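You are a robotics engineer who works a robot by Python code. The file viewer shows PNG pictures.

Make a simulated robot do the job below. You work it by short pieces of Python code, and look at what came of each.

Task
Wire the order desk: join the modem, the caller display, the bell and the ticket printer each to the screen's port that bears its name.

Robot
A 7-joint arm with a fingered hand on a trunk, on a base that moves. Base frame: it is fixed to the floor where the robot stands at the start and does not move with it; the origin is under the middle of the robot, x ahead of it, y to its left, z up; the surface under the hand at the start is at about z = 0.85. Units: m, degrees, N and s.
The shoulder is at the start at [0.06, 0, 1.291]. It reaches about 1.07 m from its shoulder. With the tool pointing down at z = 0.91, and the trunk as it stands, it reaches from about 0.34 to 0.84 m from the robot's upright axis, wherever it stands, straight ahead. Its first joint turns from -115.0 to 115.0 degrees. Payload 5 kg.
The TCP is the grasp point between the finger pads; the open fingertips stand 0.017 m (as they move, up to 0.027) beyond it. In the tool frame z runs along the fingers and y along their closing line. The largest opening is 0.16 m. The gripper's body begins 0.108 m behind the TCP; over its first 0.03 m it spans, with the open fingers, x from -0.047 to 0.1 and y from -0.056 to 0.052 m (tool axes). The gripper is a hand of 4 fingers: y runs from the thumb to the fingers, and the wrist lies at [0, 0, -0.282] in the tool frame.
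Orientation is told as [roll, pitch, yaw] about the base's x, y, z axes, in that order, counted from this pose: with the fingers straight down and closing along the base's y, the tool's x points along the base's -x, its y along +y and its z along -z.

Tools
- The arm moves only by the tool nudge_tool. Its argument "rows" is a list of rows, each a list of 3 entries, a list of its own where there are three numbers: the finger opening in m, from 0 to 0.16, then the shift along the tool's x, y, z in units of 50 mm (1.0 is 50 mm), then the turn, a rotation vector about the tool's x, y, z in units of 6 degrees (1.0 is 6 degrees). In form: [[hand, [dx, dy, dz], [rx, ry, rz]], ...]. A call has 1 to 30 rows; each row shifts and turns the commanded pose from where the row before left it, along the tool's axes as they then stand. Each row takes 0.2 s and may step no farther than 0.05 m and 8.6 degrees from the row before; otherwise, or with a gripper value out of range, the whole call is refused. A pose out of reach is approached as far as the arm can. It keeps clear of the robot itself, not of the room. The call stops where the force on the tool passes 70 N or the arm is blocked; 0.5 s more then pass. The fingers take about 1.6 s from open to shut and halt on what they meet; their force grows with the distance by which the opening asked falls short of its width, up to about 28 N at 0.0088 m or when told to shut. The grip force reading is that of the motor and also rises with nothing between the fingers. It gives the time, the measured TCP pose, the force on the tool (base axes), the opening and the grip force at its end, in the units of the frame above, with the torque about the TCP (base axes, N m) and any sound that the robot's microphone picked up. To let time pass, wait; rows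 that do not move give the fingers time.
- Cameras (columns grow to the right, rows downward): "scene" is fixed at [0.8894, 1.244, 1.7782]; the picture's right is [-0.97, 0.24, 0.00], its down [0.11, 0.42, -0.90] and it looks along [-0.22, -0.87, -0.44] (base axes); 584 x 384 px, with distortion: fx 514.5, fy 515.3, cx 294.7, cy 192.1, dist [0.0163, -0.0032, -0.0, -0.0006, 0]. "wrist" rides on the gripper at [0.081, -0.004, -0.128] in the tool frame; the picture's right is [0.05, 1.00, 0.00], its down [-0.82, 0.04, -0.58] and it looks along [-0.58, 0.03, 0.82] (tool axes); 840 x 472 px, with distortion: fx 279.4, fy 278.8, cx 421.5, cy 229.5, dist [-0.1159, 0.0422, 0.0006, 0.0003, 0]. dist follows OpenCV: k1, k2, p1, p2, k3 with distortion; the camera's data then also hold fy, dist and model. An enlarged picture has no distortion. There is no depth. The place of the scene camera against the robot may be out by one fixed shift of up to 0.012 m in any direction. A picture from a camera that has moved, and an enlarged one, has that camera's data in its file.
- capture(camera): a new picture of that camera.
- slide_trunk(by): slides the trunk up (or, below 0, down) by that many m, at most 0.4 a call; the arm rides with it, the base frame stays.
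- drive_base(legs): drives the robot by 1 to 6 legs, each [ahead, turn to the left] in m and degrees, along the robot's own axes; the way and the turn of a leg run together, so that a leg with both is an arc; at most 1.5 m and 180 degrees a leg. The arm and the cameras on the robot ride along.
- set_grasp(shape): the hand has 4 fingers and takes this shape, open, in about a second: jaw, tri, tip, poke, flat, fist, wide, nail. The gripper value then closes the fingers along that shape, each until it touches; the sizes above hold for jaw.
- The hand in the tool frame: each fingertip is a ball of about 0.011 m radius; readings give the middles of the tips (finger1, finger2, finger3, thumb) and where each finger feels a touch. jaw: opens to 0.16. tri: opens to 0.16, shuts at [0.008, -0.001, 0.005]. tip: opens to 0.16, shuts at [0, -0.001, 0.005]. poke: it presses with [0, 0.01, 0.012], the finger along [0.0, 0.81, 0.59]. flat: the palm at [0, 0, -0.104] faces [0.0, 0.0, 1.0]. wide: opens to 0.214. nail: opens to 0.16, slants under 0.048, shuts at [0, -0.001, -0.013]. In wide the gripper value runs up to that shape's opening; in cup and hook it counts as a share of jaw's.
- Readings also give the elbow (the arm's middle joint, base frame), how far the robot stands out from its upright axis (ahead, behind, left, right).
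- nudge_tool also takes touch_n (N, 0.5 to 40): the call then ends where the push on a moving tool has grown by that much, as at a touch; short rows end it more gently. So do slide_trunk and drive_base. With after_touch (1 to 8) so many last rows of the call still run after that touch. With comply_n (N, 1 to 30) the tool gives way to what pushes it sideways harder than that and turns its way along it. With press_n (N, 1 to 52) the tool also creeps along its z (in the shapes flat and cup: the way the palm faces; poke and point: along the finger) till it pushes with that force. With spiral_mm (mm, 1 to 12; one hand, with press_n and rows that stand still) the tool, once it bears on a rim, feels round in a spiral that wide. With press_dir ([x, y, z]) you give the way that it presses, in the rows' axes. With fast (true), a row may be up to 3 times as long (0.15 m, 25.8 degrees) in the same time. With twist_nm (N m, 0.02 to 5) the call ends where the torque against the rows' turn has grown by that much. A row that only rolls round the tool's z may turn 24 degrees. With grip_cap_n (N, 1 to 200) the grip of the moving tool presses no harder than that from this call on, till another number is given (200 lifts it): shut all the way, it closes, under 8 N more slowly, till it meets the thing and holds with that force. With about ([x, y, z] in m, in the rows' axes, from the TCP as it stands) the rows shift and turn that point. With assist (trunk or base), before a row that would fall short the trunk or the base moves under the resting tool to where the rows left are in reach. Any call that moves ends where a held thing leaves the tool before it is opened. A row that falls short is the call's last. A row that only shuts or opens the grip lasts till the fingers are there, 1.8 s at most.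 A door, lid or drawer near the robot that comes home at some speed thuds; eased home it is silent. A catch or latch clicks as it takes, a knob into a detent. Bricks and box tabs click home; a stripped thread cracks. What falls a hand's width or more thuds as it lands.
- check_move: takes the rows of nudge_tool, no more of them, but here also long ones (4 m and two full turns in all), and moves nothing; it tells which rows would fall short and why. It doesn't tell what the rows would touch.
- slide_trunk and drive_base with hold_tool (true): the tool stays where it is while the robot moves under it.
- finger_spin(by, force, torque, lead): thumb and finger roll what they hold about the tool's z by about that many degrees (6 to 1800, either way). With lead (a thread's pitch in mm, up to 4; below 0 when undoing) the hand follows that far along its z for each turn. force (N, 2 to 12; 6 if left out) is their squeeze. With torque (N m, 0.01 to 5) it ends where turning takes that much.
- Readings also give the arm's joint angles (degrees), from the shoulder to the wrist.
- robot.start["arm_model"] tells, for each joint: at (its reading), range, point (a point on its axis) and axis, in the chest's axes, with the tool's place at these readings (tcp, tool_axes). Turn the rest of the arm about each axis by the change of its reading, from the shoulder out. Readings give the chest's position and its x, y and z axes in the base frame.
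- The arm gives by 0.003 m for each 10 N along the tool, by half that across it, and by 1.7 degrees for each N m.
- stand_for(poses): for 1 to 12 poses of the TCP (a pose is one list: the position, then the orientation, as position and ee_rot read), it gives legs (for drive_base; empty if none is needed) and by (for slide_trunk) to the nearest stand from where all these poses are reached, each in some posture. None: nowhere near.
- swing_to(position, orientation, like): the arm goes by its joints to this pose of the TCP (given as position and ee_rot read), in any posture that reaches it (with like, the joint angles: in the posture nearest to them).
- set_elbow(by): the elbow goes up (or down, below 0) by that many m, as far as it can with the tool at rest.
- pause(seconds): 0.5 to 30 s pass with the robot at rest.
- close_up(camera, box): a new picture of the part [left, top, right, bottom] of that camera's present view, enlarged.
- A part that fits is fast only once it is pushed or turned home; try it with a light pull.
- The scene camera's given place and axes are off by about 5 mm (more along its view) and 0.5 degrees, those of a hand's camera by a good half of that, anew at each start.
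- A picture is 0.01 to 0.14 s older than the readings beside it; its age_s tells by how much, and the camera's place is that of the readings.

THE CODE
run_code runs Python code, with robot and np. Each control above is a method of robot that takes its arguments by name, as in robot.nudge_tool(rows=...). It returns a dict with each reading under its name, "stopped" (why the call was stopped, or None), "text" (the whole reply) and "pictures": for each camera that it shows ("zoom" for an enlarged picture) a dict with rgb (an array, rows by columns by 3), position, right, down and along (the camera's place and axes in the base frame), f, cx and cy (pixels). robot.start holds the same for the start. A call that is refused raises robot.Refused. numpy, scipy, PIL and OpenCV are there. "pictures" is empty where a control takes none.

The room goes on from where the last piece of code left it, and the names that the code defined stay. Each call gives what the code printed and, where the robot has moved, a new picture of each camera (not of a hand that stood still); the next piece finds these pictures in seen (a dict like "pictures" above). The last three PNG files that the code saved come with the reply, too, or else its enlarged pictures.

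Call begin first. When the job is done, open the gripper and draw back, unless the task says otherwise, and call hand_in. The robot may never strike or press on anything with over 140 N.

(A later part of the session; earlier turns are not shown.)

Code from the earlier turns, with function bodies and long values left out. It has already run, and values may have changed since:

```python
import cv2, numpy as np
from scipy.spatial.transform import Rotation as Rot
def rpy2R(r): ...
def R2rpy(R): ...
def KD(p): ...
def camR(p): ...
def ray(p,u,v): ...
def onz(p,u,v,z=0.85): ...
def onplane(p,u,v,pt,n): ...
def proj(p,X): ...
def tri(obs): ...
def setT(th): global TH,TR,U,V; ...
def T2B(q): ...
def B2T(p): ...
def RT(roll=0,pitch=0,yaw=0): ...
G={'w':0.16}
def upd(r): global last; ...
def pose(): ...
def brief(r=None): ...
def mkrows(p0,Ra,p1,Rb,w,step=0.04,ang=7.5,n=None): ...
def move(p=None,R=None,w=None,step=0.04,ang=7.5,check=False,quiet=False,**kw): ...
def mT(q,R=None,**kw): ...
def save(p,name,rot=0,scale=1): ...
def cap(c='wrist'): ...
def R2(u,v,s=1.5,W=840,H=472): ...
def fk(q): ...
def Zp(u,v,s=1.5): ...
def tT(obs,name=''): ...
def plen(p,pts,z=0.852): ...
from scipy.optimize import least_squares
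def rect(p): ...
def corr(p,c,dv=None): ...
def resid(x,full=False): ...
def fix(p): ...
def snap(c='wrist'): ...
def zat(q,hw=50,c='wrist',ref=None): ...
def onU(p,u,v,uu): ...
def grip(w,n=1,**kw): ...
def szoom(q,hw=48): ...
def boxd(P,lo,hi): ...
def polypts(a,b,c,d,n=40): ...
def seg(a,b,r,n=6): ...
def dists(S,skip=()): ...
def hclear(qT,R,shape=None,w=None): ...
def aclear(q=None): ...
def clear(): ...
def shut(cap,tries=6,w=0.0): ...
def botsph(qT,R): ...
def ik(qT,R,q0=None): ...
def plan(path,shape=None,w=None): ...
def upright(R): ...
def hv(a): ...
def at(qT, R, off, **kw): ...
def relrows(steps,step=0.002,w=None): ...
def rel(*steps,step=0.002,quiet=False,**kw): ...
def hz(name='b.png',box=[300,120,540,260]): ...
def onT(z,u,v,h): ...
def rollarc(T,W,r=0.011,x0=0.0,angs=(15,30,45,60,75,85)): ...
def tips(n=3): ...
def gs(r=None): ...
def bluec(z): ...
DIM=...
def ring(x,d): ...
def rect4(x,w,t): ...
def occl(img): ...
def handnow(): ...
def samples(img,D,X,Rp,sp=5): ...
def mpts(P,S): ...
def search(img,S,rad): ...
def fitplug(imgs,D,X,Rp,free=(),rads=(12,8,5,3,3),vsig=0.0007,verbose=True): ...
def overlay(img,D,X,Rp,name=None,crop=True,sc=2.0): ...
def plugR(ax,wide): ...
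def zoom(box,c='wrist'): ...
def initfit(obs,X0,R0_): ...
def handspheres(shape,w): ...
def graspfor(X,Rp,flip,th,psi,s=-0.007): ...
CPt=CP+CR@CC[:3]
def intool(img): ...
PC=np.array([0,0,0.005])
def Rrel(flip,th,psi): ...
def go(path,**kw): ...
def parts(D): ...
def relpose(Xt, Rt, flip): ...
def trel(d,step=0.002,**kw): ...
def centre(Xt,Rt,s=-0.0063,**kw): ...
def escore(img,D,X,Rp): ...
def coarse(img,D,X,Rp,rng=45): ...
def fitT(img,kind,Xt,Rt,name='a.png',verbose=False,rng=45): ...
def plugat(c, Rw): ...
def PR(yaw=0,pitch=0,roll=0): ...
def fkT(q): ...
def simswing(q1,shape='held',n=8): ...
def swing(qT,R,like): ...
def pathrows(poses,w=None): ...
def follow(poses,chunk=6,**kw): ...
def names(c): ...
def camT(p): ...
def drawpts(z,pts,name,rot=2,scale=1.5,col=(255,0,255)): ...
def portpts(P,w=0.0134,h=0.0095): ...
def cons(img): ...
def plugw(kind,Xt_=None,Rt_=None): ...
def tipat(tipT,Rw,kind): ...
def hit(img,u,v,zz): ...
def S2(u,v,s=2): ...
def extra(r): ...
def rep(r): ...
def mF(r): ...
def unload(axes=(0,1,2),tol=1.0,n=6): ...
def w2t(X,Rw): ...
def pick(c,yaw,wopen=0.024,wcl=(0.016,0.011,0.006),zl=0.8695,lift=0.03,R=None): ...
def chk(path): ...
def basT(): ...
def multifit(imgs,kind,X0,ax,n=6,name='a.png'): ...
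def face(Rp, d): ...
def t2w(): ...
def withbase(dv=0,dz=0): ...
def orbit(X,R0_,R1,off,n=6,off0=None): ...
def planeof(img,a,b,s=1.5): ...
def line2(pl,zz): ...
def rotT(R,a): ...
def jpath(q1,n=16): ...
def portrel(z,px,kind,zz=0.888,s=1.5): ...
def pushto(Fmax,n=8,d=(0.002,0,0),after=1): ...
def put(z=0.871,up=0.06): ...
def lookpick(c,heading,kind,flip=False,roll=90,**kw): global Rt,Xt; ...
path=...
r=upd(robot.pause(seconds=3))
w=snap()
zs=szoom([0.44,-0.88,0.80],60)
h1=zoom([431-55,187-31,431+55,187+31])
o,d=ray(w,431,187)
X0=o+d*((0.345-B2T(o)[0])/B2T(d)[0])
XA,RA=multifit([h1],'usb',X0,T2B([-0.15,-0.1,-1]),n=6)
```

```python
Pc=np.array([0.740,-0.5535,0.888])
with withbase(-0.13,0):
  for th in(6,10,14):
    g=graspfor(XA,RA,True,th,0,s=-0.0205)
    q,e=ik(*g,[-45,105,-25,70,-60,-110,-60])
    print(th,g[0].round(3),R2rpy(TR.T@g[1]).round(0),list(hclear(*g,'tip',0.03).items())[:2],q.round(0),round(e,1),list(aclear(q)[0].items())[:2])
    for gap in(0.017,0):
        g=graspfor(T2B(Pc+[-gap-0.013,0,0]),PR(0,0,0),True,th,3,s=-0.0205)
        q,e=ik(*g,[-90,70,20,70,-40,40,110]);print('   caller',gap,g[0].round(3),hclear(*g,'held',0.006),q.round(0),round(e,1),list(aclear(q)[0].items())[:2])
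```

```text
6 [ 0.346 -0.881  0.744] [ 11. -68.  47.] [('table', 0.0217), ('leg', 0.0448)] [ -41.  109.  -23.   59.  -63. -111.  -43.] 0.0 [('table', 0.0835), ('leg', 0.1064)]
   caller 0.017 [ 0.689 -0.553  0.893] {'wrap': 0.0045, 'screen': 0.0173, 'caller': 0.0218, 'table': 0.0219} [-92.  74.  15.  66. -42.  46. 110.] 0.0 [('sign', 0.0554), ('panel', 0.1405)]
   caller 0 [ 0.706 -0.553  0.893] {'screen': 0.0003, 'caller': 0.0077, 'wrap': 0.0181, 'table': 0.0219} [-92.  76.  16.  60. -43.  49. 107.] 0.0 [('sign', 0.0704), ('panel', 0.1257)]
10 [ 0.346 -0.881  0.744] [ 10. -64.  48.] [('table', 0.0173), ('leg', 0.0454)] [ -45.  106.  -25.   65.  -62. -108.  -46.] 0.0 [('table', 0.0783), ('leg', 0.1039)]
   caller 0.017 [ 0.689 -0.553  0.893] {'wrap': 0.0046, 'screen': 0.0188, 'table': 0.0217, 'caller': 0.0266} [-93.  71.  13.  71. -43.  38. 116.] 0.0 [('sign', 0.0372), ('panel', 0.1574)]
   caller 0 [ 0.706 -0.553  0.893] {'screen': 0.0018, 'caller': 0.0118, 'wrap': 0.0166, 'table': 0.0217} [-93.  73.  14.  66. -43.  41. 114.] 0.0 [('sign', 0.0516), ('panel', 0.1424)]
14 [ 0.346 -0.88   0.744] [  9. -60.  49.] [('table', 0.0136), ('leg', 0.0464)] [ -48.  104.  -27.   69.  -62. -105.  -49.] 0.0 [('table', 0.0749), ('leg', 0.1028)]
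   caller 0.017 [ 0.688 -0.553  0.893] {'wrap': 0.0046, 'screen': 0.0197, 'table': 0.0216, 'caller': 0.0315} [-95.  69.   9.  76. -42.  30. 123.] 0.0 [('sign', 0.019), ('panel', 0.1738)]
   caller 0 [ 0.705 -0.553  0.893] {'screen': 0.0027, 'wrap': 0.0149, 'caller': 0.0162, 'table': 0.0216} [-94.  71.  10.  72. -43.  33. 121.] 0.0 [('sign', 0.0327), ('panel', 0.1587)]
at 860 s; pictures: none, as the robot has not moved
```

```python
def rolz(R,a): return R@Rot.from_euler('z',a,degrees=True).as_matrix()
g=graspfor(XA,RA,True,10,0,s=-0.0205)
Rm=rotT(g[1],-25)
pm=np.array([0.23,-0.93,0.78])
path=[([0.26,-0.88,0.79],pose()[1]),(pm,rolz(Rm,180)),(pm,rolz(Rm,120)),(pm,rolz(Rm,60)),(pm,Rm)]
plan(path,'free',0.03);chk(path)
```

```text
[ 0.26 -0.88  0.79] err 0.0 [ 16.  88.  19. 111. -58. -38.  67.] H {'table': 0.0815, 'leg': 0.1203, 'sign': 0.2998, 'wrap': 0.4302} A {'table': 0.2673, 'leg': 0.3434, 'sign': 0.4138, 'wrap': 0.5693}
[ 0.23 -0.93  0.78] err 0.0 [ -3. 100.  -1.  59. -99. -92. 140.] H {'table': 0.0509, 'leg': 0.0671, 'sign': 0.3941, 'printer': 0.4371} A {'table': 0.2764, 'leg': 0.2998, 'sign': 0.524, 'printer': 0.658}
[ 0.23 -0.93  0.78] err 0.0 [  -2.  100.    1.   59. -103.  -91.   80.] H {'table': 0.0443, 'leg': 0.0813, 'sign': 0.4072, 'printer': 0.4284} A {'table': 0.2764, 'leg': 0.2997, 'sign': 0.5264, 'printer': 0.658}
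[ 0.23 -0.93  0.78] err 0.0 [   0.  100.    5.   59. -108.  -89.   21.] H {'table': 0.1068, 'leg': 0.159, 'sign': 0.3472, 'wrap': 0.4581} A {'table': 0.2764, 'leg': 0.2998, 'sign': 0.5297, 'printer': 0.658}
[ 0.23 -0.93  0.78] err 0.0 [   3.  101.    9.   59. -114.  -86.  -38.] H {'table': 0.1032, 'leg': 0.1359, 'sign': 0.3577, 'printer': 0.4853} A {'table': 0.2765, 'leg': 0.2998, 'sign': 0.5332, 'printer': 0.658}
every row is in reach
fingertips at the last pose, as now bent (base frame): [[-0.13, -0.837, 0.769], [-0.078, -0.918, 0.78], [-0.098, -0.84, 0.821], [-0.063, -0.99, 0.775]]
at 860 s; pictures: scene, wrist
```

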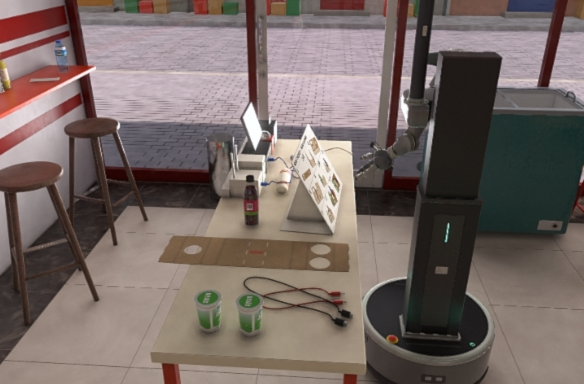

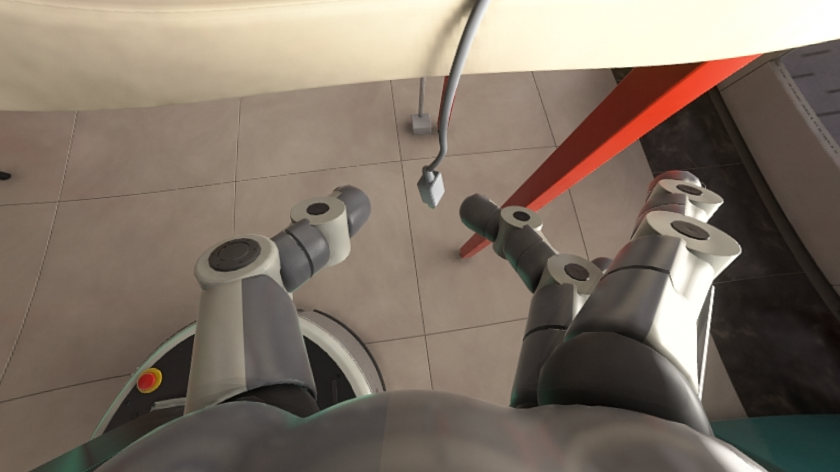

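```python
G['w']=0.03
ok=go(path,step=0.02,ang=7,quiet=True)
r=upd(robot.drive_base(legs=[[0.125,0]],hold_tool=True));brief(r);print(basT())
pre=(g[0]-B2T(g[1][:,2])*0.04,g[1])
plan([pre],'free',0.03)
if ok: go([pre],step=0.012,ang=4,touch_n=4)
z=zoom([335,110,505,206]);Xt,Rt=fitT(z,'usb',*w2t(XA,RA));plugw('usb');relpose(Xt,Rt,True)
```

```text
hand {'table': 0.0818, 'leg': 0.1137, 'sign': 0.3003, 'wrap': 0.431} arm {'table': 0.2681, 'leg': 0.3444, 'sign': 0.4139, 'wrap': 0.5696} [-0.102 -0.895  1.334]
hand {'table': 0.0502, 'leg': 0.0665, 'sign': 0.3938, 'printer': 0.4364} arm {'table': 0.2753, 'leg': 0.2987, 'sign': 0.5323, 'printer': 0.6568} [-0.016 -0.895  1.253]
hand {'table': 0.0439, 'leg': 0.082, 'sign': 0.3887, 'printer': 0.428} arm {'table': 0.2757, 'leg': 0.2991, 'sign': 0.5356, 'printer': 0.6571} [-0.033 -0.891  1.25 ]
hand {'table': 0.0871, 'leg': 0.1583, 'sign': 0.3479, 'wrap': 0.4536} arm {'table': 0.2773, 'leg': 0.3008, 'sign': 0.5386, 'printer': 0.6586} [-0.054 -0.887  1.245]
hand {'table': 0.1042, 'leg': 0.1364, 'sign': 0.3542, 'wrap': 0.4854} arm {'table': 0.2771, 'leg': 0.3004, 'sign': 0.5399, 'printer': 0.6587} [-0.073 -0.88   1.235]
t 872.9 T [ 0.2295 -0.9318  0.7801] rpyT [ 10.6 -64.   21.7] F_T [-0.   0.7 -0.4] w 0.0301 g 0.1 stop None q [18.7, 98.6, 21.7, 85.0, -140.6, -58.7, -49.2]
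(array([-0.004, -0.587]), -109.0)
[ 0.327 -0.911  0.761] err 0.0 [  -5.  105.   25.   62. -144.  -78.  -34.] H {'table': 0.0182, 'leg': 0.0303, 'sign': 0.34, 'printer': 0.3774} A {'table': 0.1041, 'leg': 0.1335, 'printer': 0.4847, 'bell': 0.517}
t 877.5 T [ 0.3276 -0.9084  0.7608] rpyT [ 10.2 -63.9  47.8] F_T [0.2 0.6 0. ] w 0.0301 g 0.0 stop None q [-7.0, 104.3, 22.7, 62.5, -140.4, -78.1, -35.5]
hand {'table': 0.0187, 'leg': 0.0329, 'sign': 0.3251, 'printer': 0.3769} arm {'table': 0.1025, 'leg': 0.1318, 'printer': 0.4834, 'bell': 0.5152} [ 0.055 -1.008  1.232]
score 0.80 plug c [ 0.3453 -0.88    0.7228] tip [ 0.3397 -0.8859  0.7024] ypr [-133.8   68.4   -8.2]
pinch in plug mm [-22.8   0.2  40. ] theta 4.5 psi -0.1 roll 0.0
at 877 s; pictures: scene, wrist, a.png
```

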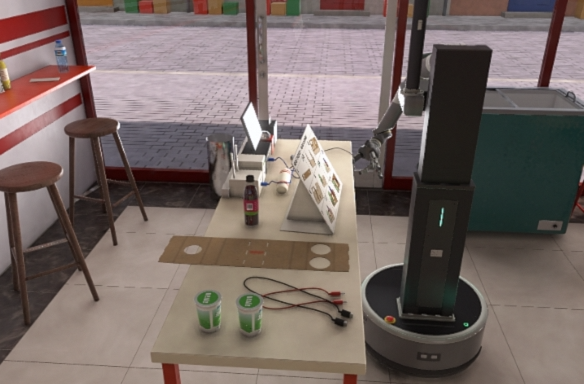

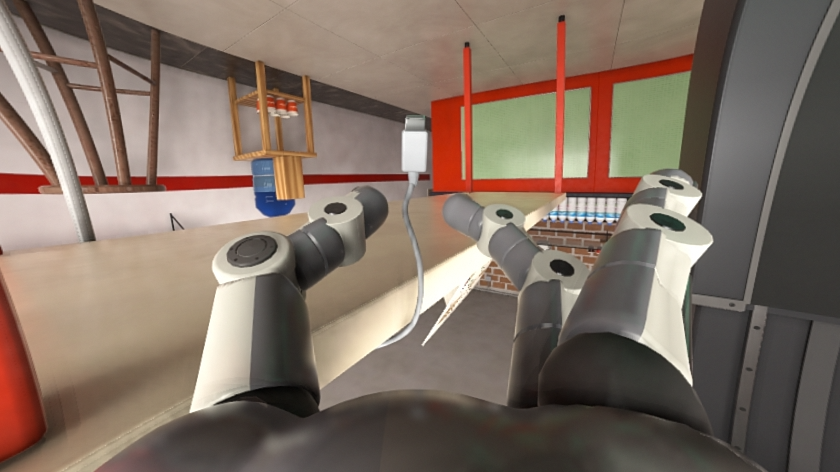

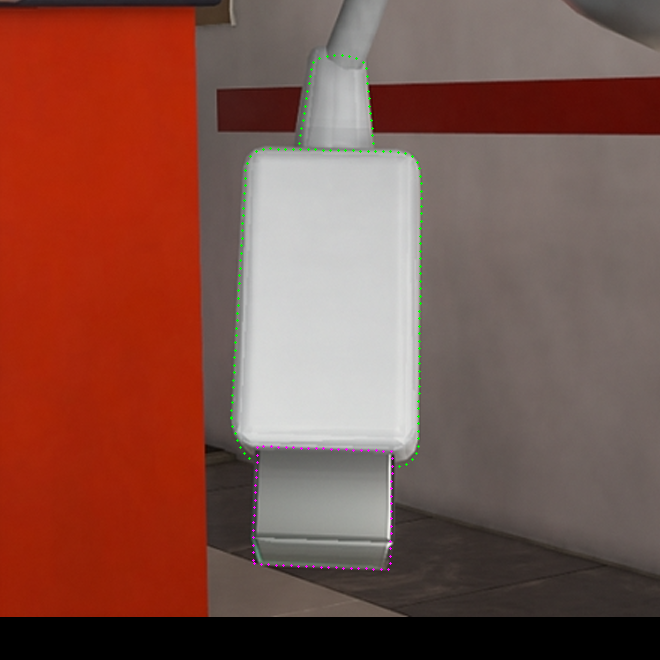

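```python
h2=z
XA,RA,_,dv=fitplug([h1,h2],DIM['usb'],XA,RA,vsig=0.002)
XA=XA+dv[1]
g=graspfor(XA,RA,True,10,0,s=-0.0205)
mT(*g,w=0.022,step=0.006,ang=2,touch_n=3);clear()
HB3=[335,118,505,214]
z=zoom(HB3);Xt,Rt=fitT(z,'usb',*w2t(XA,RA));plugw('usb');relpose(Xt,Rt,True);save(z,'b.png',2,1.5)
```

```text
fit T [ 0.3437 -0.8802  0.7231] axis [-0.201 -0.193 -0.961] wide [ 0.806 -0.59  -0.05 ] n [204, 88] rms 0.78 sd deg [0.2 0.1 0.1] dv [[0.1, -0.5, -0.8], [-0.1, 0.5, 0.8]]
t 879.3 T [ 0.3453 -0.8821  0.7463] rpyT [ 10.1 -63.9  47.8] F_T [-0.3  0.1  0.5] w 0.0216 g 0.0 stop None q [-10.2, 105.6, 21.5, 63.3, -137.7, -74.7, -38.7]
hand {'table': 0.0176, 'leg': 0.0449, 'sign': 0.2972, 'printer': 0.3644} arm {'table': 0.0784, 'leg': 0.1045, 'printer': 0.4634, 'bell': 0.4894} [ 0.074 -1.001  1.224]
score 0.79 plug c [ 0.3469 -0.8783  0.7242] tip [ 0.3432 -0.8817  0.7029] ypr [-137.8   76.7  -17.7]
pinch in plug mm [-19.5  -0.8   4. ] theta 13.0 psi 0.2 roll 5.9
at 879 s; pictures: scene, wrist, a.png, b.png
```

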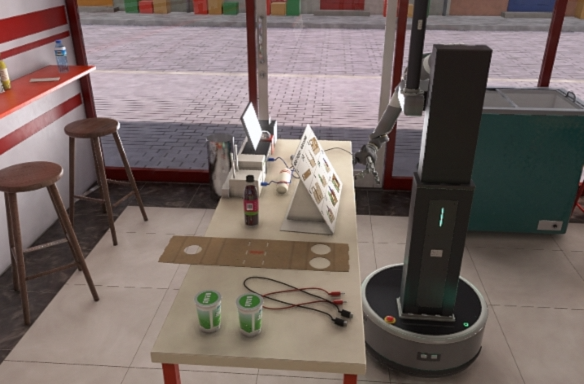

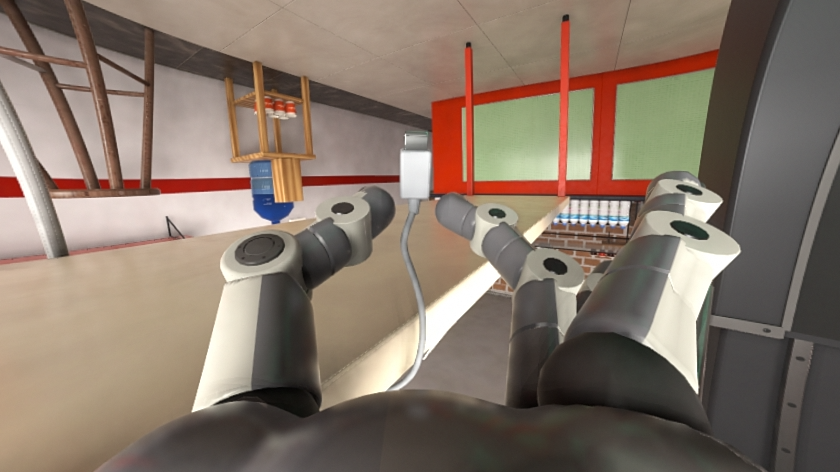

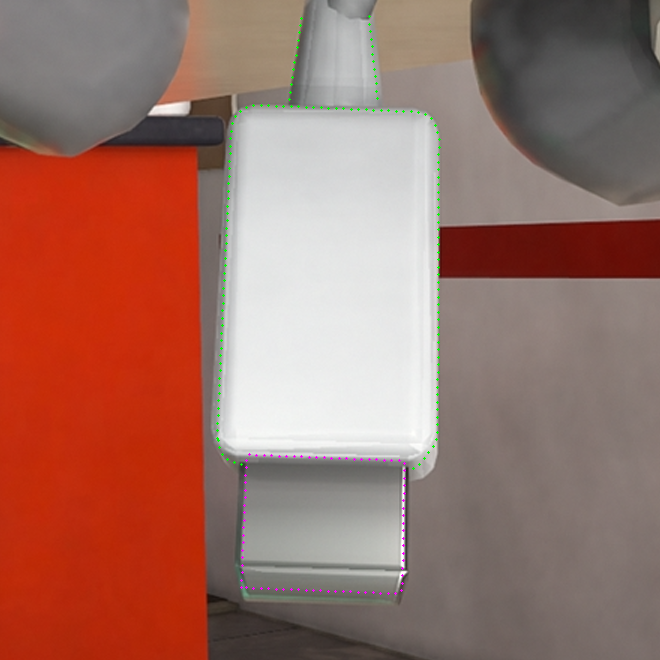

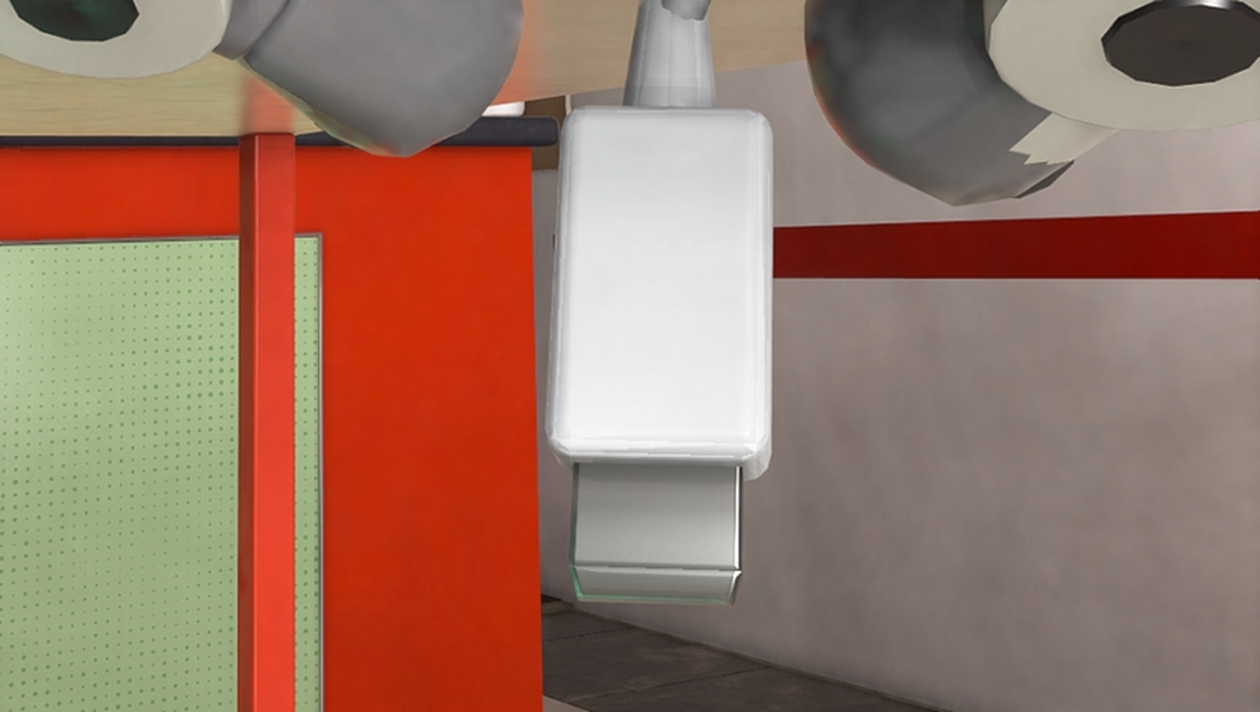

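```python
def fitpos(img,kind,Xt,Rt,name='a.png',rads=(14,10,6,4,3)):
    it=intool(img);D=DIM[kind];best=None
    o=CPt;d=(Xt-o)/np.linalg.norm(Xt-o)
    for X0 in [coarse(it,D,Xt+d*k,Rt,30) for k in(-0.003,0,0.003)]+[Xt]:
        X=X0
        for rad in rads:
            S=samples(it,D,X,Rt);t,w_=search(it,S,rad);Pm_=mpts(parts(D),S)@Rt.T
            def f(x):
                e=((proj(it,X+x/1000+Pm_)-t)*S[:,6:8]).sum(1);s=max(0.7,rad/5);return w_*np.sign(e)*np.sqrt(np.log1p((e/s)**2))
            X=X+least_squares(f,np.zeros(3),max_nfev=20).x/1000
        s=escore(it,D,X,Rt)
        if best is None or s>best[0]: best=(s,X)
    print('score %.2f'%best[0],end=' ')
    if name: overlay(it,D,best[1],Rt,name,sc=1.5)
    return best[1],Rt
z=zoom([335,122,505,218])
Xt,Rt=fitpos(z,'usb',*w2t(XA,RA));relpose(Xt,Rt,True);plugw('usb')
```

```text
score 0.73 pinch in plug mm [-20.5  -0.8   1.7] theta 10.0 psi 0.0 roll 0.1
plug c [ 0.345  -0.8813  0.7239] tip [ 0.3406 -0.8855  0.7028] ypr [-136.2   73.9  -10.4]
at 879 s; pictures: a.png
```

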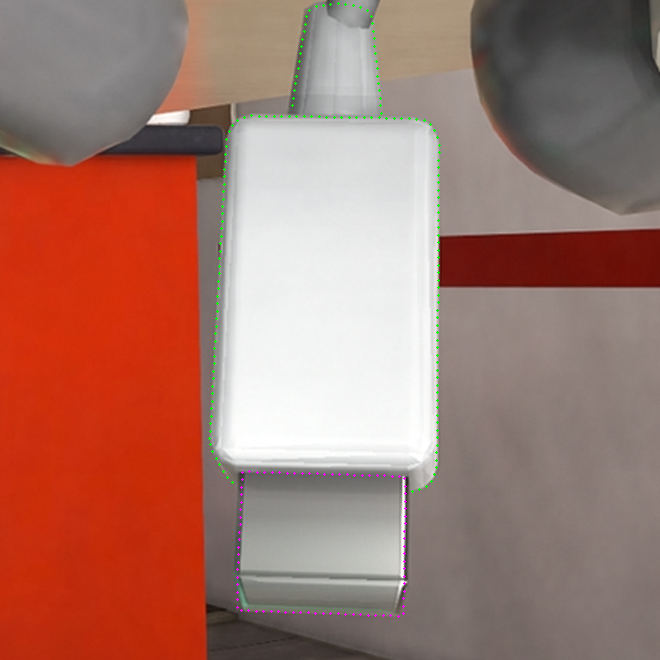

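```python
d=Rt@np.array([0.0003,0,-0.0015]);trel(d,quiet=True);Xt=Xt-d
for w_ in(0.016,0.012,0.009,0.006,0.003,0.0):
    r=grip(w_,2);print(w_,r['width'],r['gripper_force'],r.get('touch'),r['fingertips'])
    if r['gripper_force']>13: break
z=zoom([335,122,505,218]);save(z,'b.png',2,1.5)
Xt,Rt=fitT(z,'usb',Xt,Rt);relpose(Xt,Rt,True)
```

```text
0.016 0.0145 0.1 None [[0.0301, 0.1229, -0.0123], [-0.0001, 0.0177, 0.006], [-0.0305, 0.1262, -0.0154], [-0.0006, -0.0205, 0.0045]]
0.012 0.0103 0.1 None [[0.0303, 0.1179, -0.009], [-0.0009, 0.0162, 0.0055], [-0.0305, 0.1262, -0.0154], [0.0002, -0.0191, 0.0041]]
0.009 0.0087 0.0 None [[0.0292, 0.1235, -0.0139], [0.0001, 0.0146, 0.0065], [-0.0305, 0.1262, -0.0154], [0.0002, -0.017, 0.0045]]
0.006 0.007 2.6 [None, [0.0018, 0.0033, 0.0045], None, [0.0036, -0.005, 0.0041]] [[0.0298, 0.1116, -0.0054], [0.0, 0.0117, 0.0047], [-0.03, 0.1133, -0.0066], [-0.0004, -0.0152, 0.0046]]
0.003 0.0058 13.0 [None, [0.0008, 0.0033, 0.0038], None, [0.0008, -0.0032, 0.0039]] [[0.0295, 0.0971, 0.0024], [0.0002, 0.0096, 0.005], [-0.0301, 0.0989, 0.0026], [0.0, -0.0131, 0.0028]]
0.0 0.0058 12.7 [None, [0.0004, 0.0024, 0.0037], None, [0.0012, -0.0031, 0.0043]] [[0.0294, 0.0947, 0.0037], [0.0002, 0.0096, 0.005], [-0.0305, 0.0957, 0.0039], [0.0, -0.0131, 0.0028]]
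score 0.79 pinch in plug mm [-22.4  -0.3  -1.4] theta 5.2 psi -2.1 roll -9.3
at 886 s; pictures: scene, wrist, b.png, a.png
```

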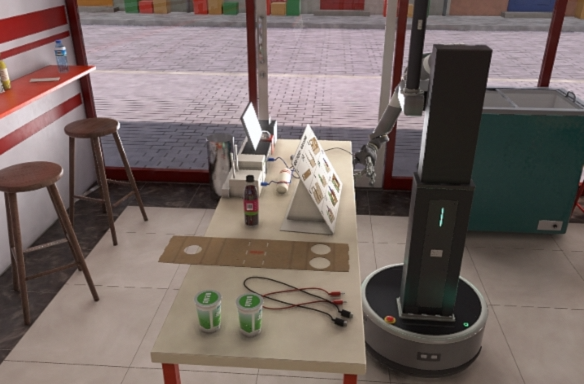

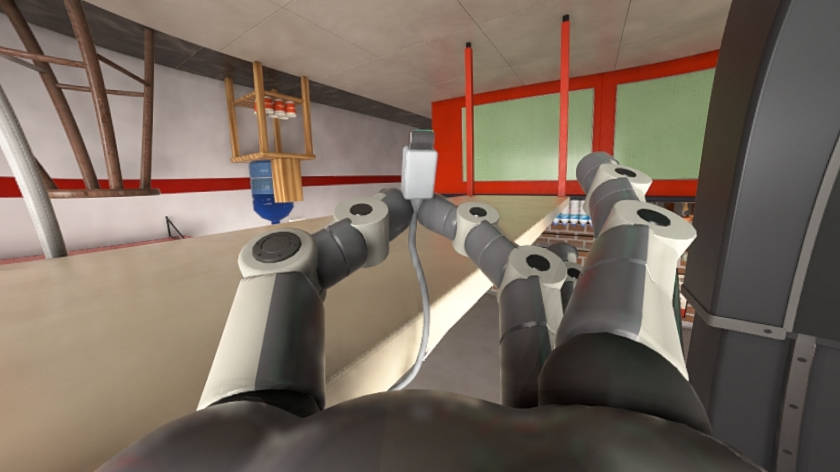

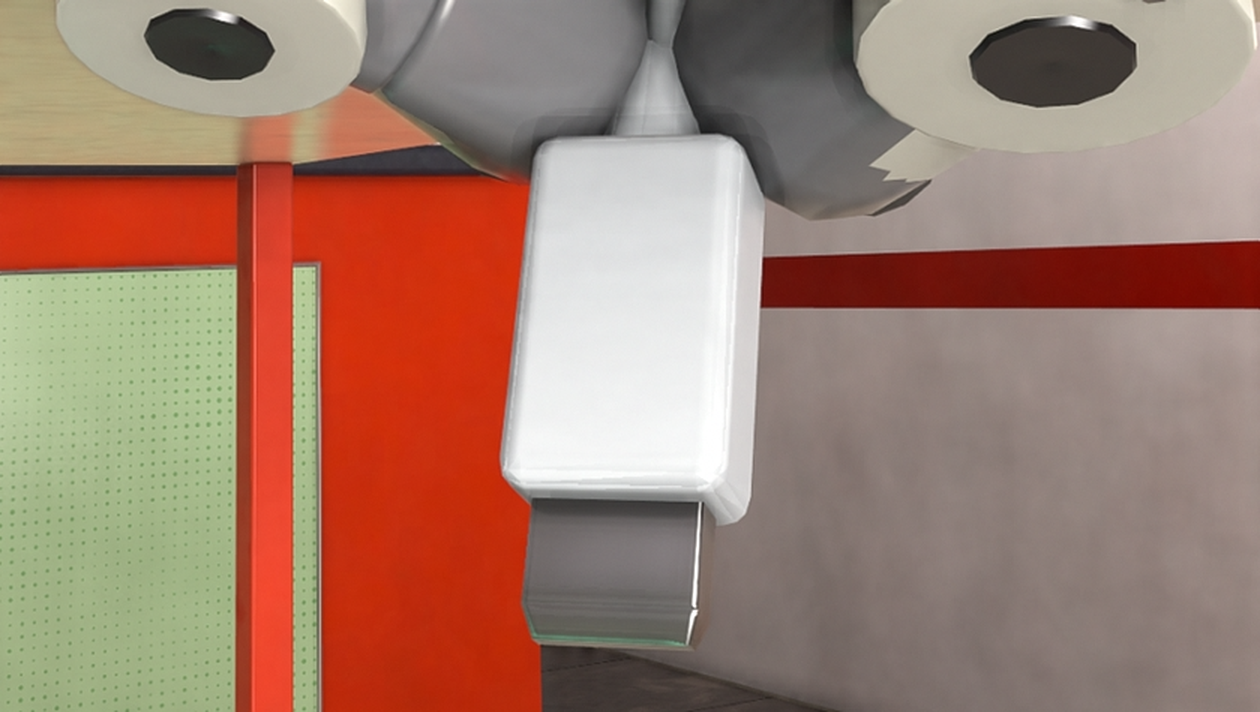

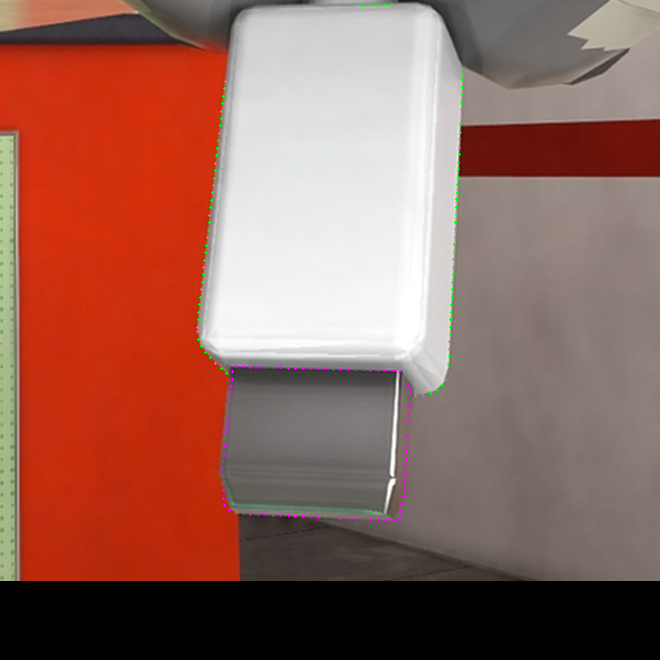

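```python
for w_ in(0.005,0.009,0.014,0.02,0.028): r=grip(w_,2)
r=upd(robot.pause(seconds=2))
z=zoom([335,122,505,218]);Xt,Rt=fitT(z,'usb',*w2t(XA,RA),name=None);relpose(Xt,Rt,True)
Xt,Rt=fitpos(z,'usb',*w2t(XA,RA),name='b.png');relpose(Xt,Rt,True)
XA,RA=t2w()
g=graspfor(XA,RA,True,12,11,s=-0.0065)
plan([g],'tip',0.026)
mT(*g,step=0.004,ang=2,touch_n=3);clear()
z=zoom([335,135,505,231]);Xt,Rt=fitpos(z,'usb',*w2t(XA,RA));relpose(Xt,Rt,True)
```

```text
score 0.76 pinch in plug mm [-22.3   0.3   0.7] theta 2.2 psi -0.4 roll 0.1
score 0.76 pinch in plug mm [-21.8   0.5  -1.2] theta 10.0 psi 0.1 roll 0.2
[ 0.342 -0.885  0.731] err 0.0 [ -13.  108.   20.   58. -136.  -78.  -26.] H {'table': 0.0184, 'leg': 0.0414, 'sign': 0.2971, 'printer': 0.3749} A {'table': 0.0717, 'leg': 0.0969, 'printer': 0.4573, 'bell': 0.4855}
t 894.0 T [ 0.343  -0.8829  0.7317] rpyT [ 29.5 -59.2  28.5] F_T [0.9 0.5 1.1] w 0.0264 g 0.0 stop None q [-13.4, 107.5, 19.3, 58.2, -135.4, -78.3, -26.7]
hand {'table': 0.0165, 'leg': 0.0406, 'sign': 0.2956, 'printer': 0.3726} arm {'table': 0.0695, 'leg': 0.0947, 'printer': 0.4552, 'bell': 0.4832} [ 0.091 -0.992  1.211]
score 0.71 pinch in plug mm [-4.7  0.5  3.2] theta 11.7 psi 10.4 roll -0.4
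at 894 s; pictures: scene, wrist, b.png, a.png
```

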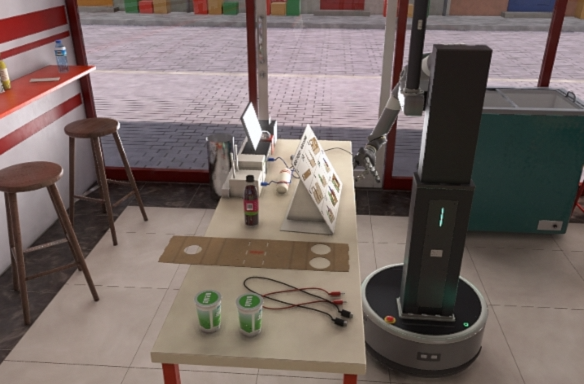

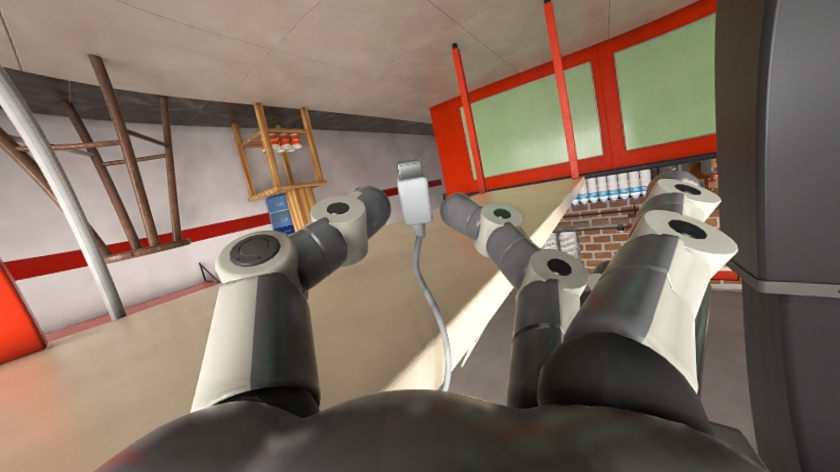

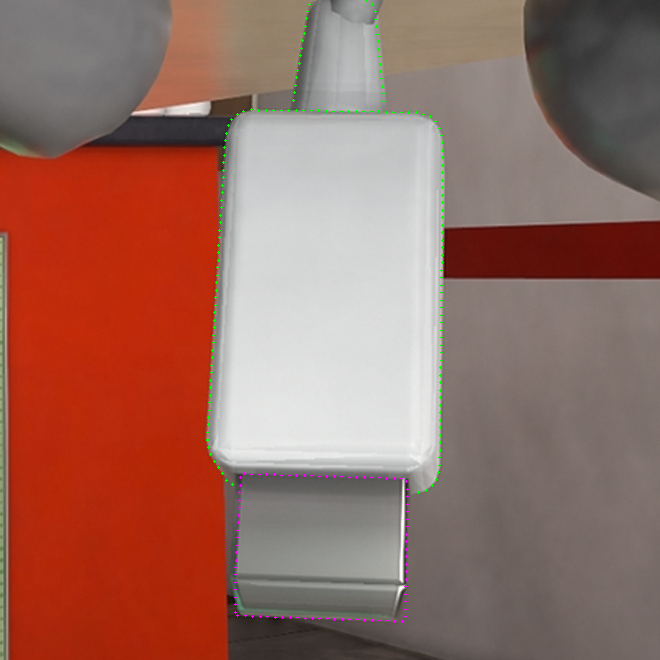

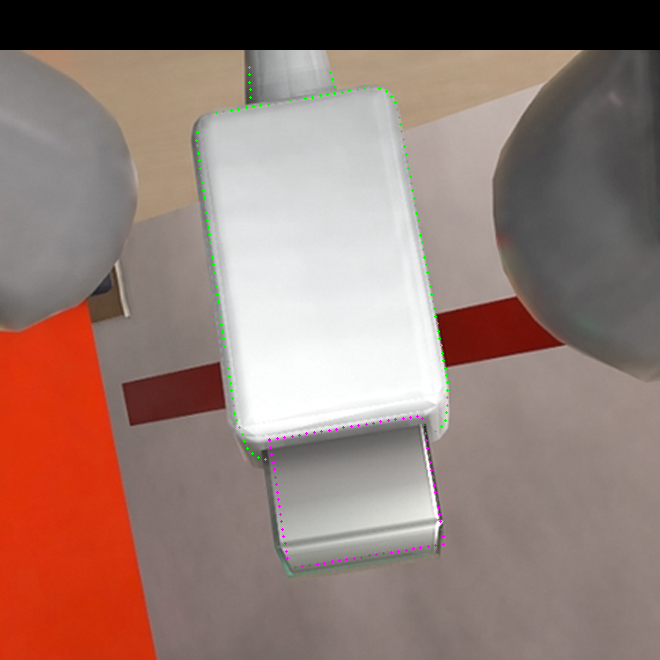

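```python
def scan(img,kind,Xt,Rt,ks=np.arange(-0.007,0.0051,0.001),name='a.png'):
    it=intool(img);D=DIM[kind];d=(Xt-CPt)/np.linalg.norm(Xt-CPt)
    e1=np.cross(d,[0,1,0]);e1/=np.linalg.norm(e1);e2=np.cross(d,e1);res=[]
    for k in ks:
        X=Xt+d*k
        for rad in(6,4,2,2):
            S=samples(it,D,X,Rt);t,w_=search(it,S,rad);Pm_=mpts(parts(D),S)@Rt.T
            def f(x):
                e=((proj(it,X+(e1*x[0]+e2*x[1])/1000+Pm_)-t)*S[:,6:8]).sum(1);s=max(0.7,rad/4);return w_*np.sign(e)*np.sqrt(np.log1p((e/s)**2))
            x=least_squares(f,np.zeros(2),max_nfev=15).x;X=X+(e1*x[0]+e2*x[1])/1000
        res.append((escore(it,D,X,Rt),X));print('%.0f: %.2f'%(k*1000,res[-1][0]),(Rt.T@(PC-X)*1000).round(1),end=' | ')
    print();return res
res=scan(z,'usb',Xt,Rt)
overlay(intool(z),DIM['usb'],res[3][1],Rt,'a.png',sc=1.5);overlay(intool(z),DIM['usb'],res[5][1],Rt,'b.png',sc=1.5)
```

```text
-7: 0.50 [-7.   0.8 -3.4] | -6: 0.58 [-6.7  0.7 -2.4] | -5: 0.60 [-6.   0.7 -1.6] | -4: 0.62 [-5.7  0.7 -0.7] | -3: 0.63 [-5.5  0.7  0.3] | -2: 0.60 [-5.3  0.6  1.3] | -1: 0.67 [-5.   0.6  2.3] | 0: 0.71 [-4.7  0.5  3.2] | 1: 0.67 [-4.5  0.5  4.2] | 2: 0.63 [-4.3  0.5  5.2] | 3: 0.58 [-4.1  0.5  6.2] | 4: 0.55 [-3.   0.6  6.8] | 5: 0.64 [-2.8  0.7  7.8] |
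at 894 s; pictures: a.png, b.png
```

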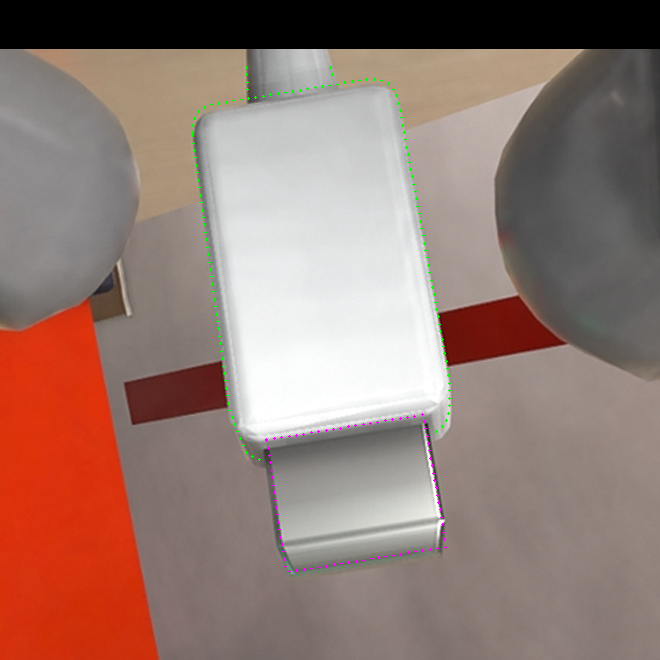

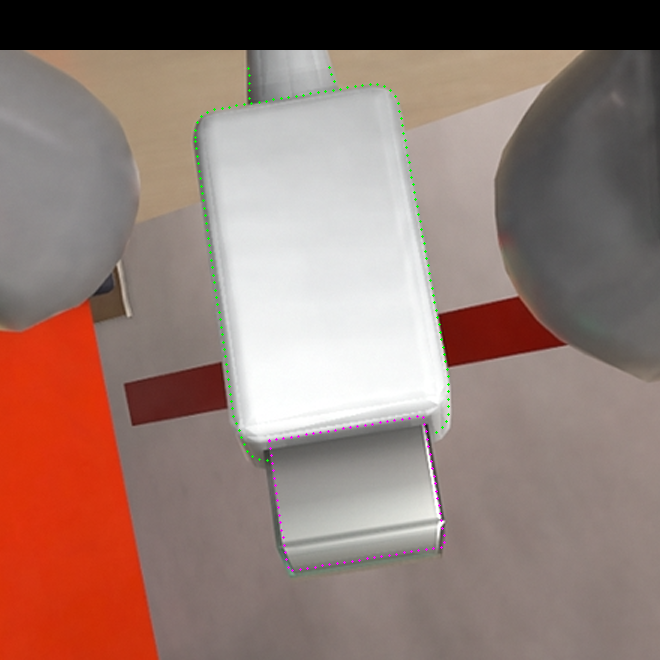

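```python
Xt=res[3][1]+Rt@[0.0004,0,0]
d=np.array([0,0.0007,0])+Rt@[-0.0004,0,0];trel(d,quiet=True);Xt=Xt-d
for w_ in(0.021,0.017,0.013,0.008): r=grip(w_,2);print(w_,r['width'],r['gripper_force'],r.get('touch'))
z=zoom([335,135,505,231]);save(z,'b.png',2,1.5)
Xt,Rt=fitT(z,'usb',Xt,Rt);relpose(Xt,Rt,True)
```

```text
0.021 0.0197 0.1 None
0.017 0.0156 0.1 None
0.013 0.0149 8.9 [None, [-0.0006, 0.0084, 0.0053], None, [0.0009, -0.0095, 0.0038]]
0.008 0.0139 19.6 [None, [-0.0006, 0.0079, 0.0053], None, [0.0011, -0.0079, 0.0035]]
score 0.78 pinch in plug mm [-5.6 -0.1  0.4] theta 10.1 psi 5.5 roll -0.6
at 898 s; pictures: scene, wrist, b.png, a.png
```

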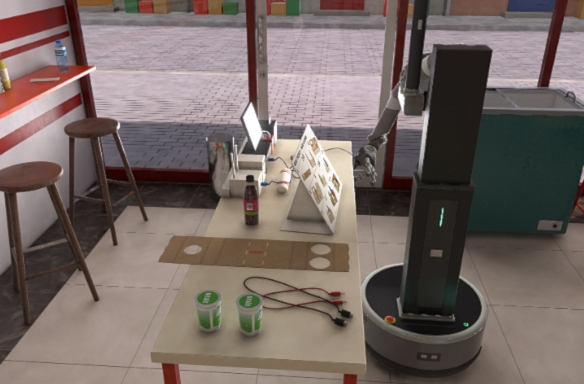

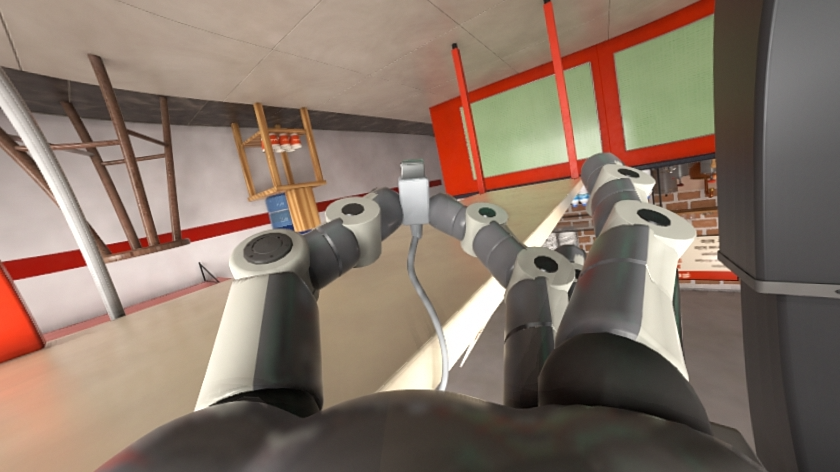

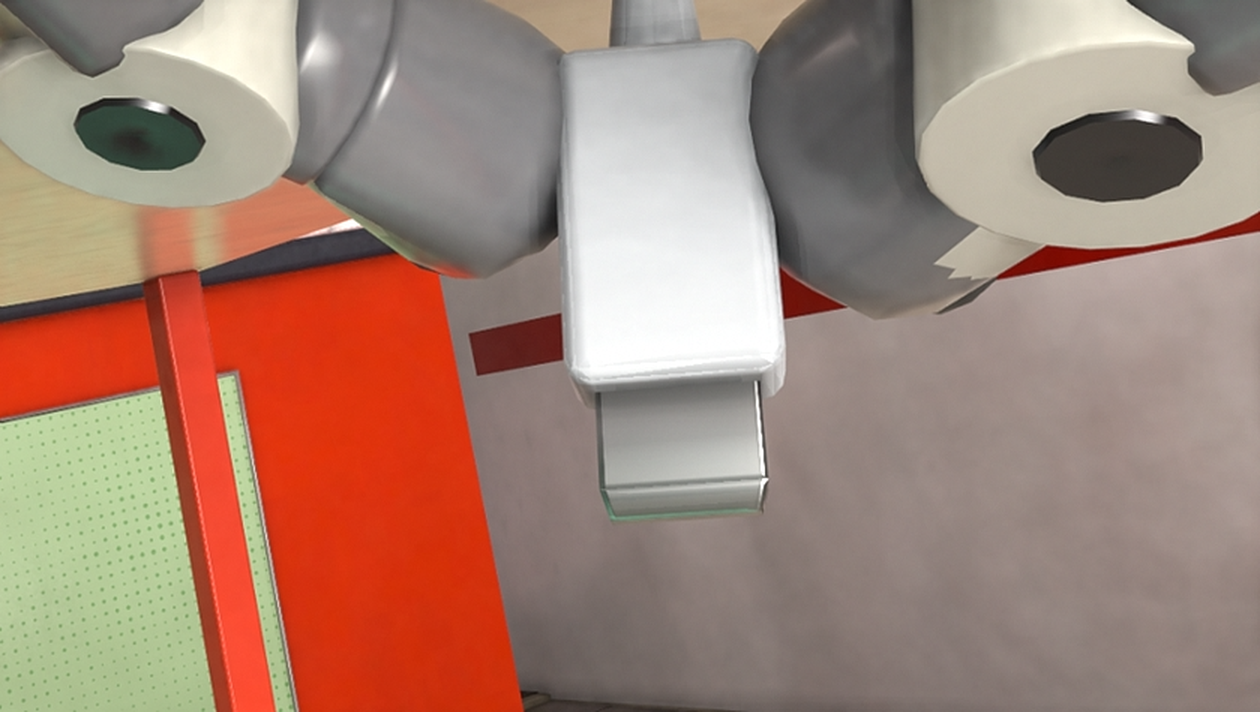

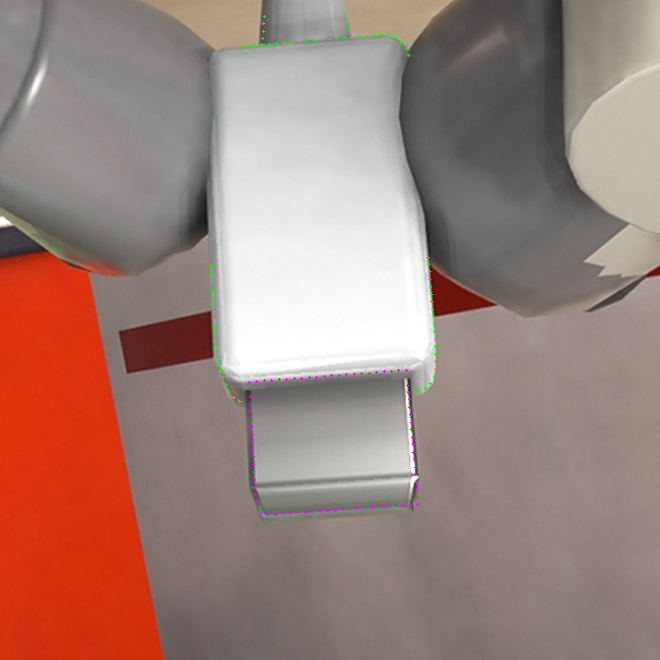

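```python
for gap in(0.012,0.004,-0.004,-0.0085):
    gg=tipat(Pc+[-gap,0,0],PR(-7.5,0,0),'usb');print(gap,gg[0].round(4),R2rpy(TR.T@gg[1]).round(1),hclear(*gg,'held',0.015))
Rg=pose()[1]
path=[([0.31,-0.885,0.735],rotT(Rg,-10)),([0.275,-0.885,0.77],rotT(Rg,-20)),([0.27,-0.87,0.85],RT(10,-45,10)),([0.31,-0.85,0.95],RT(5,-25,0)),([0.40,-0.82,1.0],RT(0,-5,-20))]
plan(path,'held',0.016);chk(path)
```

```text
0.012 [ 0.6999 -0.5494  0.8933] [  4.1  10.2 167.2] {'wrap': 0.0049, 'table': 0.0216, 'screen': 0.0229, 'caller': 0.024}
0.004 [ 0.7079 -0.5494  0.8933] [  4.1  10.2 167.2] {'wrap': 0.0052, 'screen': 0.0149, 'caller': 0.016, 'modem': 0.0184}
-0.004 [ 0.7159 -0.5494  0.8933] [  4.1  10.2 167.2] {'screen': 0.0069, 'wrap': 0.007, 'caller': 0.008, 'modem': 0.0108}
-0.0085 [ 0.7204 -0.5494  0.8933] [  4.1  10.2 167.2] {'screen': 0.0024, 'caller': 0.0035, 'modem': 0.0067, 'wrap': 0.0086}
[ 0.31  -0.885  0.735] err 0.0 [  -5.  104.   18.   70. -133.  -68.  -35.] H {'table': 0.0661, 'leg': 0.0698, 'sign': 0.297, 'wrap': 0.4159} A {'table': 0.1392, 'leg': 0.1609, 'printer': 0.5247, 'sign': 0.527}
[ 0.275 -0.885  0.77 ] err 0.0 [   5.   98.   17.   86. -131.  -59.  -45.] H {'table': 0.0767, 'leg': 0.108, 'sign': 0.2958, 'wrap': 0.4261} A {'table': 0.2096, 'leg': 0.2335, 'sign': 0.5339, 'printer': 0.5914}
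[ 0.27 -0.87  0.85] err 0.0 [  24.   85.   31.  122. -140.   -7.  -64.] H {'table': 0.0632, 'leg': 0.1502, 'sign': 0.2578, 'wrap': 0.3883} A {'table': 0.2701, 'leg': 0.3117, 'sign': 0.4859, 'printer': 0.5976}
[ 0.31 -0.85  0.95] err 0.0 [  14.   71.   50.  140. -140.   33.  -46.] H {'table': 0.0891, 'leg': 0.204, 'sign': 0.2264, 'wrap': 0.3295} A {'table': 0.3261, 'leg': 0.3902, 'sign': 0.4176, 'wrap': 0.5414}
[ 0.4  -0.82  1.  ] err 0.0 [ -12.   67.   64.  127. -108.   63.  -43.] H {'table': 0.1301, 'sign': 0.1733, 'wrap': 0.2338, 'leg': 0.2489} A {'sign': 0.2882, 'table': 0.3656, 'panel': 0.4303, 'dome': 0.4313}
every row is in reach
fingertips at the last pose, as now bent (base frame): [[0.157, -0.814, 0.993], [0.13, -0.896, 0.994], [0.206, -0.848, 0.999], [0.11, -0.922, 0.996]]
at 898 s; pictures: scene, wrist
```

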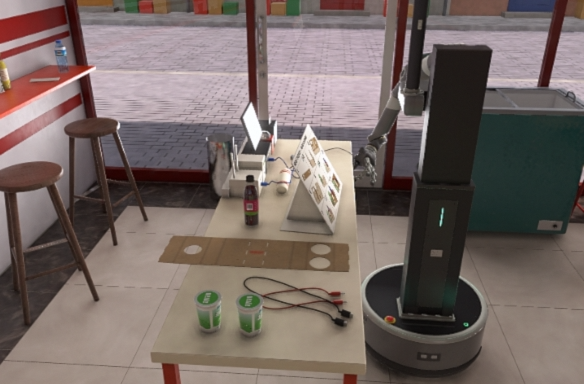

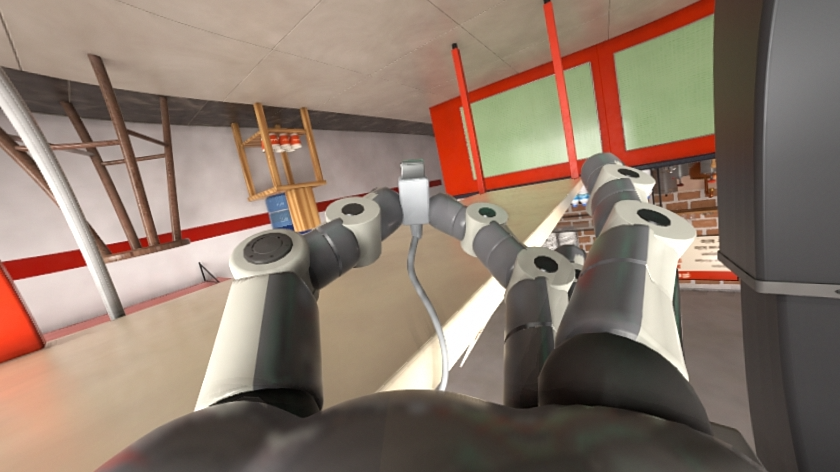

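```python
ok=go(path,step=0.015,ang=4,touch_n=4)
save(snap(),'a.png',2,1.5)
```

```text
t 900.1 T [ 0.31   -0.8864  0.7326] rpyT [ 29.8 -59.1  18. ] F_T [-0.3 -0.1  1.2] w 0.014 g 19.2 stop None q [-5.1, 104.6, 17.5, 69.4, -132.9, -68.7, -35.0]
    touch: [-, [-0.0006, 0.0081, 0.0052], -, [0.0007, -0.0082, 0.0033]]
hand {'table': 0.0673, 'leg': 0.0692, 'sign': 0.2987, 'wrap': 0.4168} arm {'table': 0.1392, 'leg': 0.1607, 'printer': 0.5248, 'sign': 0.5285} [ 0.04  -1.008  1.229]
t 902.6 T [ 0.2763 -0.8855  0.7716] rpyT [ 29.5 -59.    8.2] F_T [-0.3  0.1 -0.2] w 0.014 g 18.8 stop None q [4.5, 97.4, 16.8, 86.1, -129.6, -58.5, -45.0]
    touch: [-, [-0.0008, 0.0082, 0.0044], -, [0.0017, -0.0077, 0.0044]]
hand {'table': 0.075, 'leg': 0.107, 'sign': 0.2952, 'wrap': 0.4247} arm {'table': 0.2083, 'leg': 0.2324, 'sign': 0.5325, 'printer': 0.5896} [-0.023 -1.024  1.276]
t 906.2 T [ 0.2672 -0.869   0.8495] rpyT [ 10.2 -45.3   9.7] F_T [0.6 1.1 0.8] w 0.0139 g 19.0 stop None q [22.0, 83.4, 29.6, 121.9, -124.0, -10.1, -77.1]
    touch: [-, [-0.0012, 0.0081, 0.0048], -, [0.0015, -0.0078, 0.0039]]
hand {'table': 0.0663, 'leg': 0.1533, 'sign': 0.2539, 'wrap': 0.3904} arm {'table': 0.2727, 'leg': 0.3141, 'sign': 0.4878, 'printer': 0.6013} [-0.133 -1.012  1.371]
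t 911.1 T [ 0.3122 -0.852   0.9498] rpyT [  5.2 -25.    0.3] F_T [ 0.2  0.6 -1.5] w 0.0139 g 18.4 stop None q [22.6, 81.3, 57.1, 140.2, -134.5, 45.0, -65.7]
    touch: [-, [-0.0005, 0.0078, 0.0058], -, [0.0013, -0.008, 0.0036]]
hand {'table': 0.0879, 'leg': 0.2027, 'sign': 0.2132, 'wrap': 0.3289} arm {'table': 0.3262, 'leg': 0.3897, 'sign': 0.4177, 'printer': 0.5409} [-0.123 -1.013  1.399]
t 915.8 T [ 0.4005 -0.8181  1.0016] rpyT [ -0.4  -5.  -20.2] F_T [-0.4  0.2  0.8] w 0.0139 g 18.6 stop None q [-7.1, 78.2, 71.0, 126.8, -118.7, 77.9, -47.9]
    touch: [-, [-0.0015, 0.0085, 0.0048], -, [0.0006, -0.0076, 0.0033]]
hand {'table': 0.1316, 'sign': 0.1461, 'wrap': 0.2228, 'leg': 0.2521} arm {'sign': 0.2861, 'table': 0.367, 'panel': 0.431, 'dome': 0.4328} [ 0.079 -1.02   1.432]
at 916 s; pictures: scene, wrist, a.png
```

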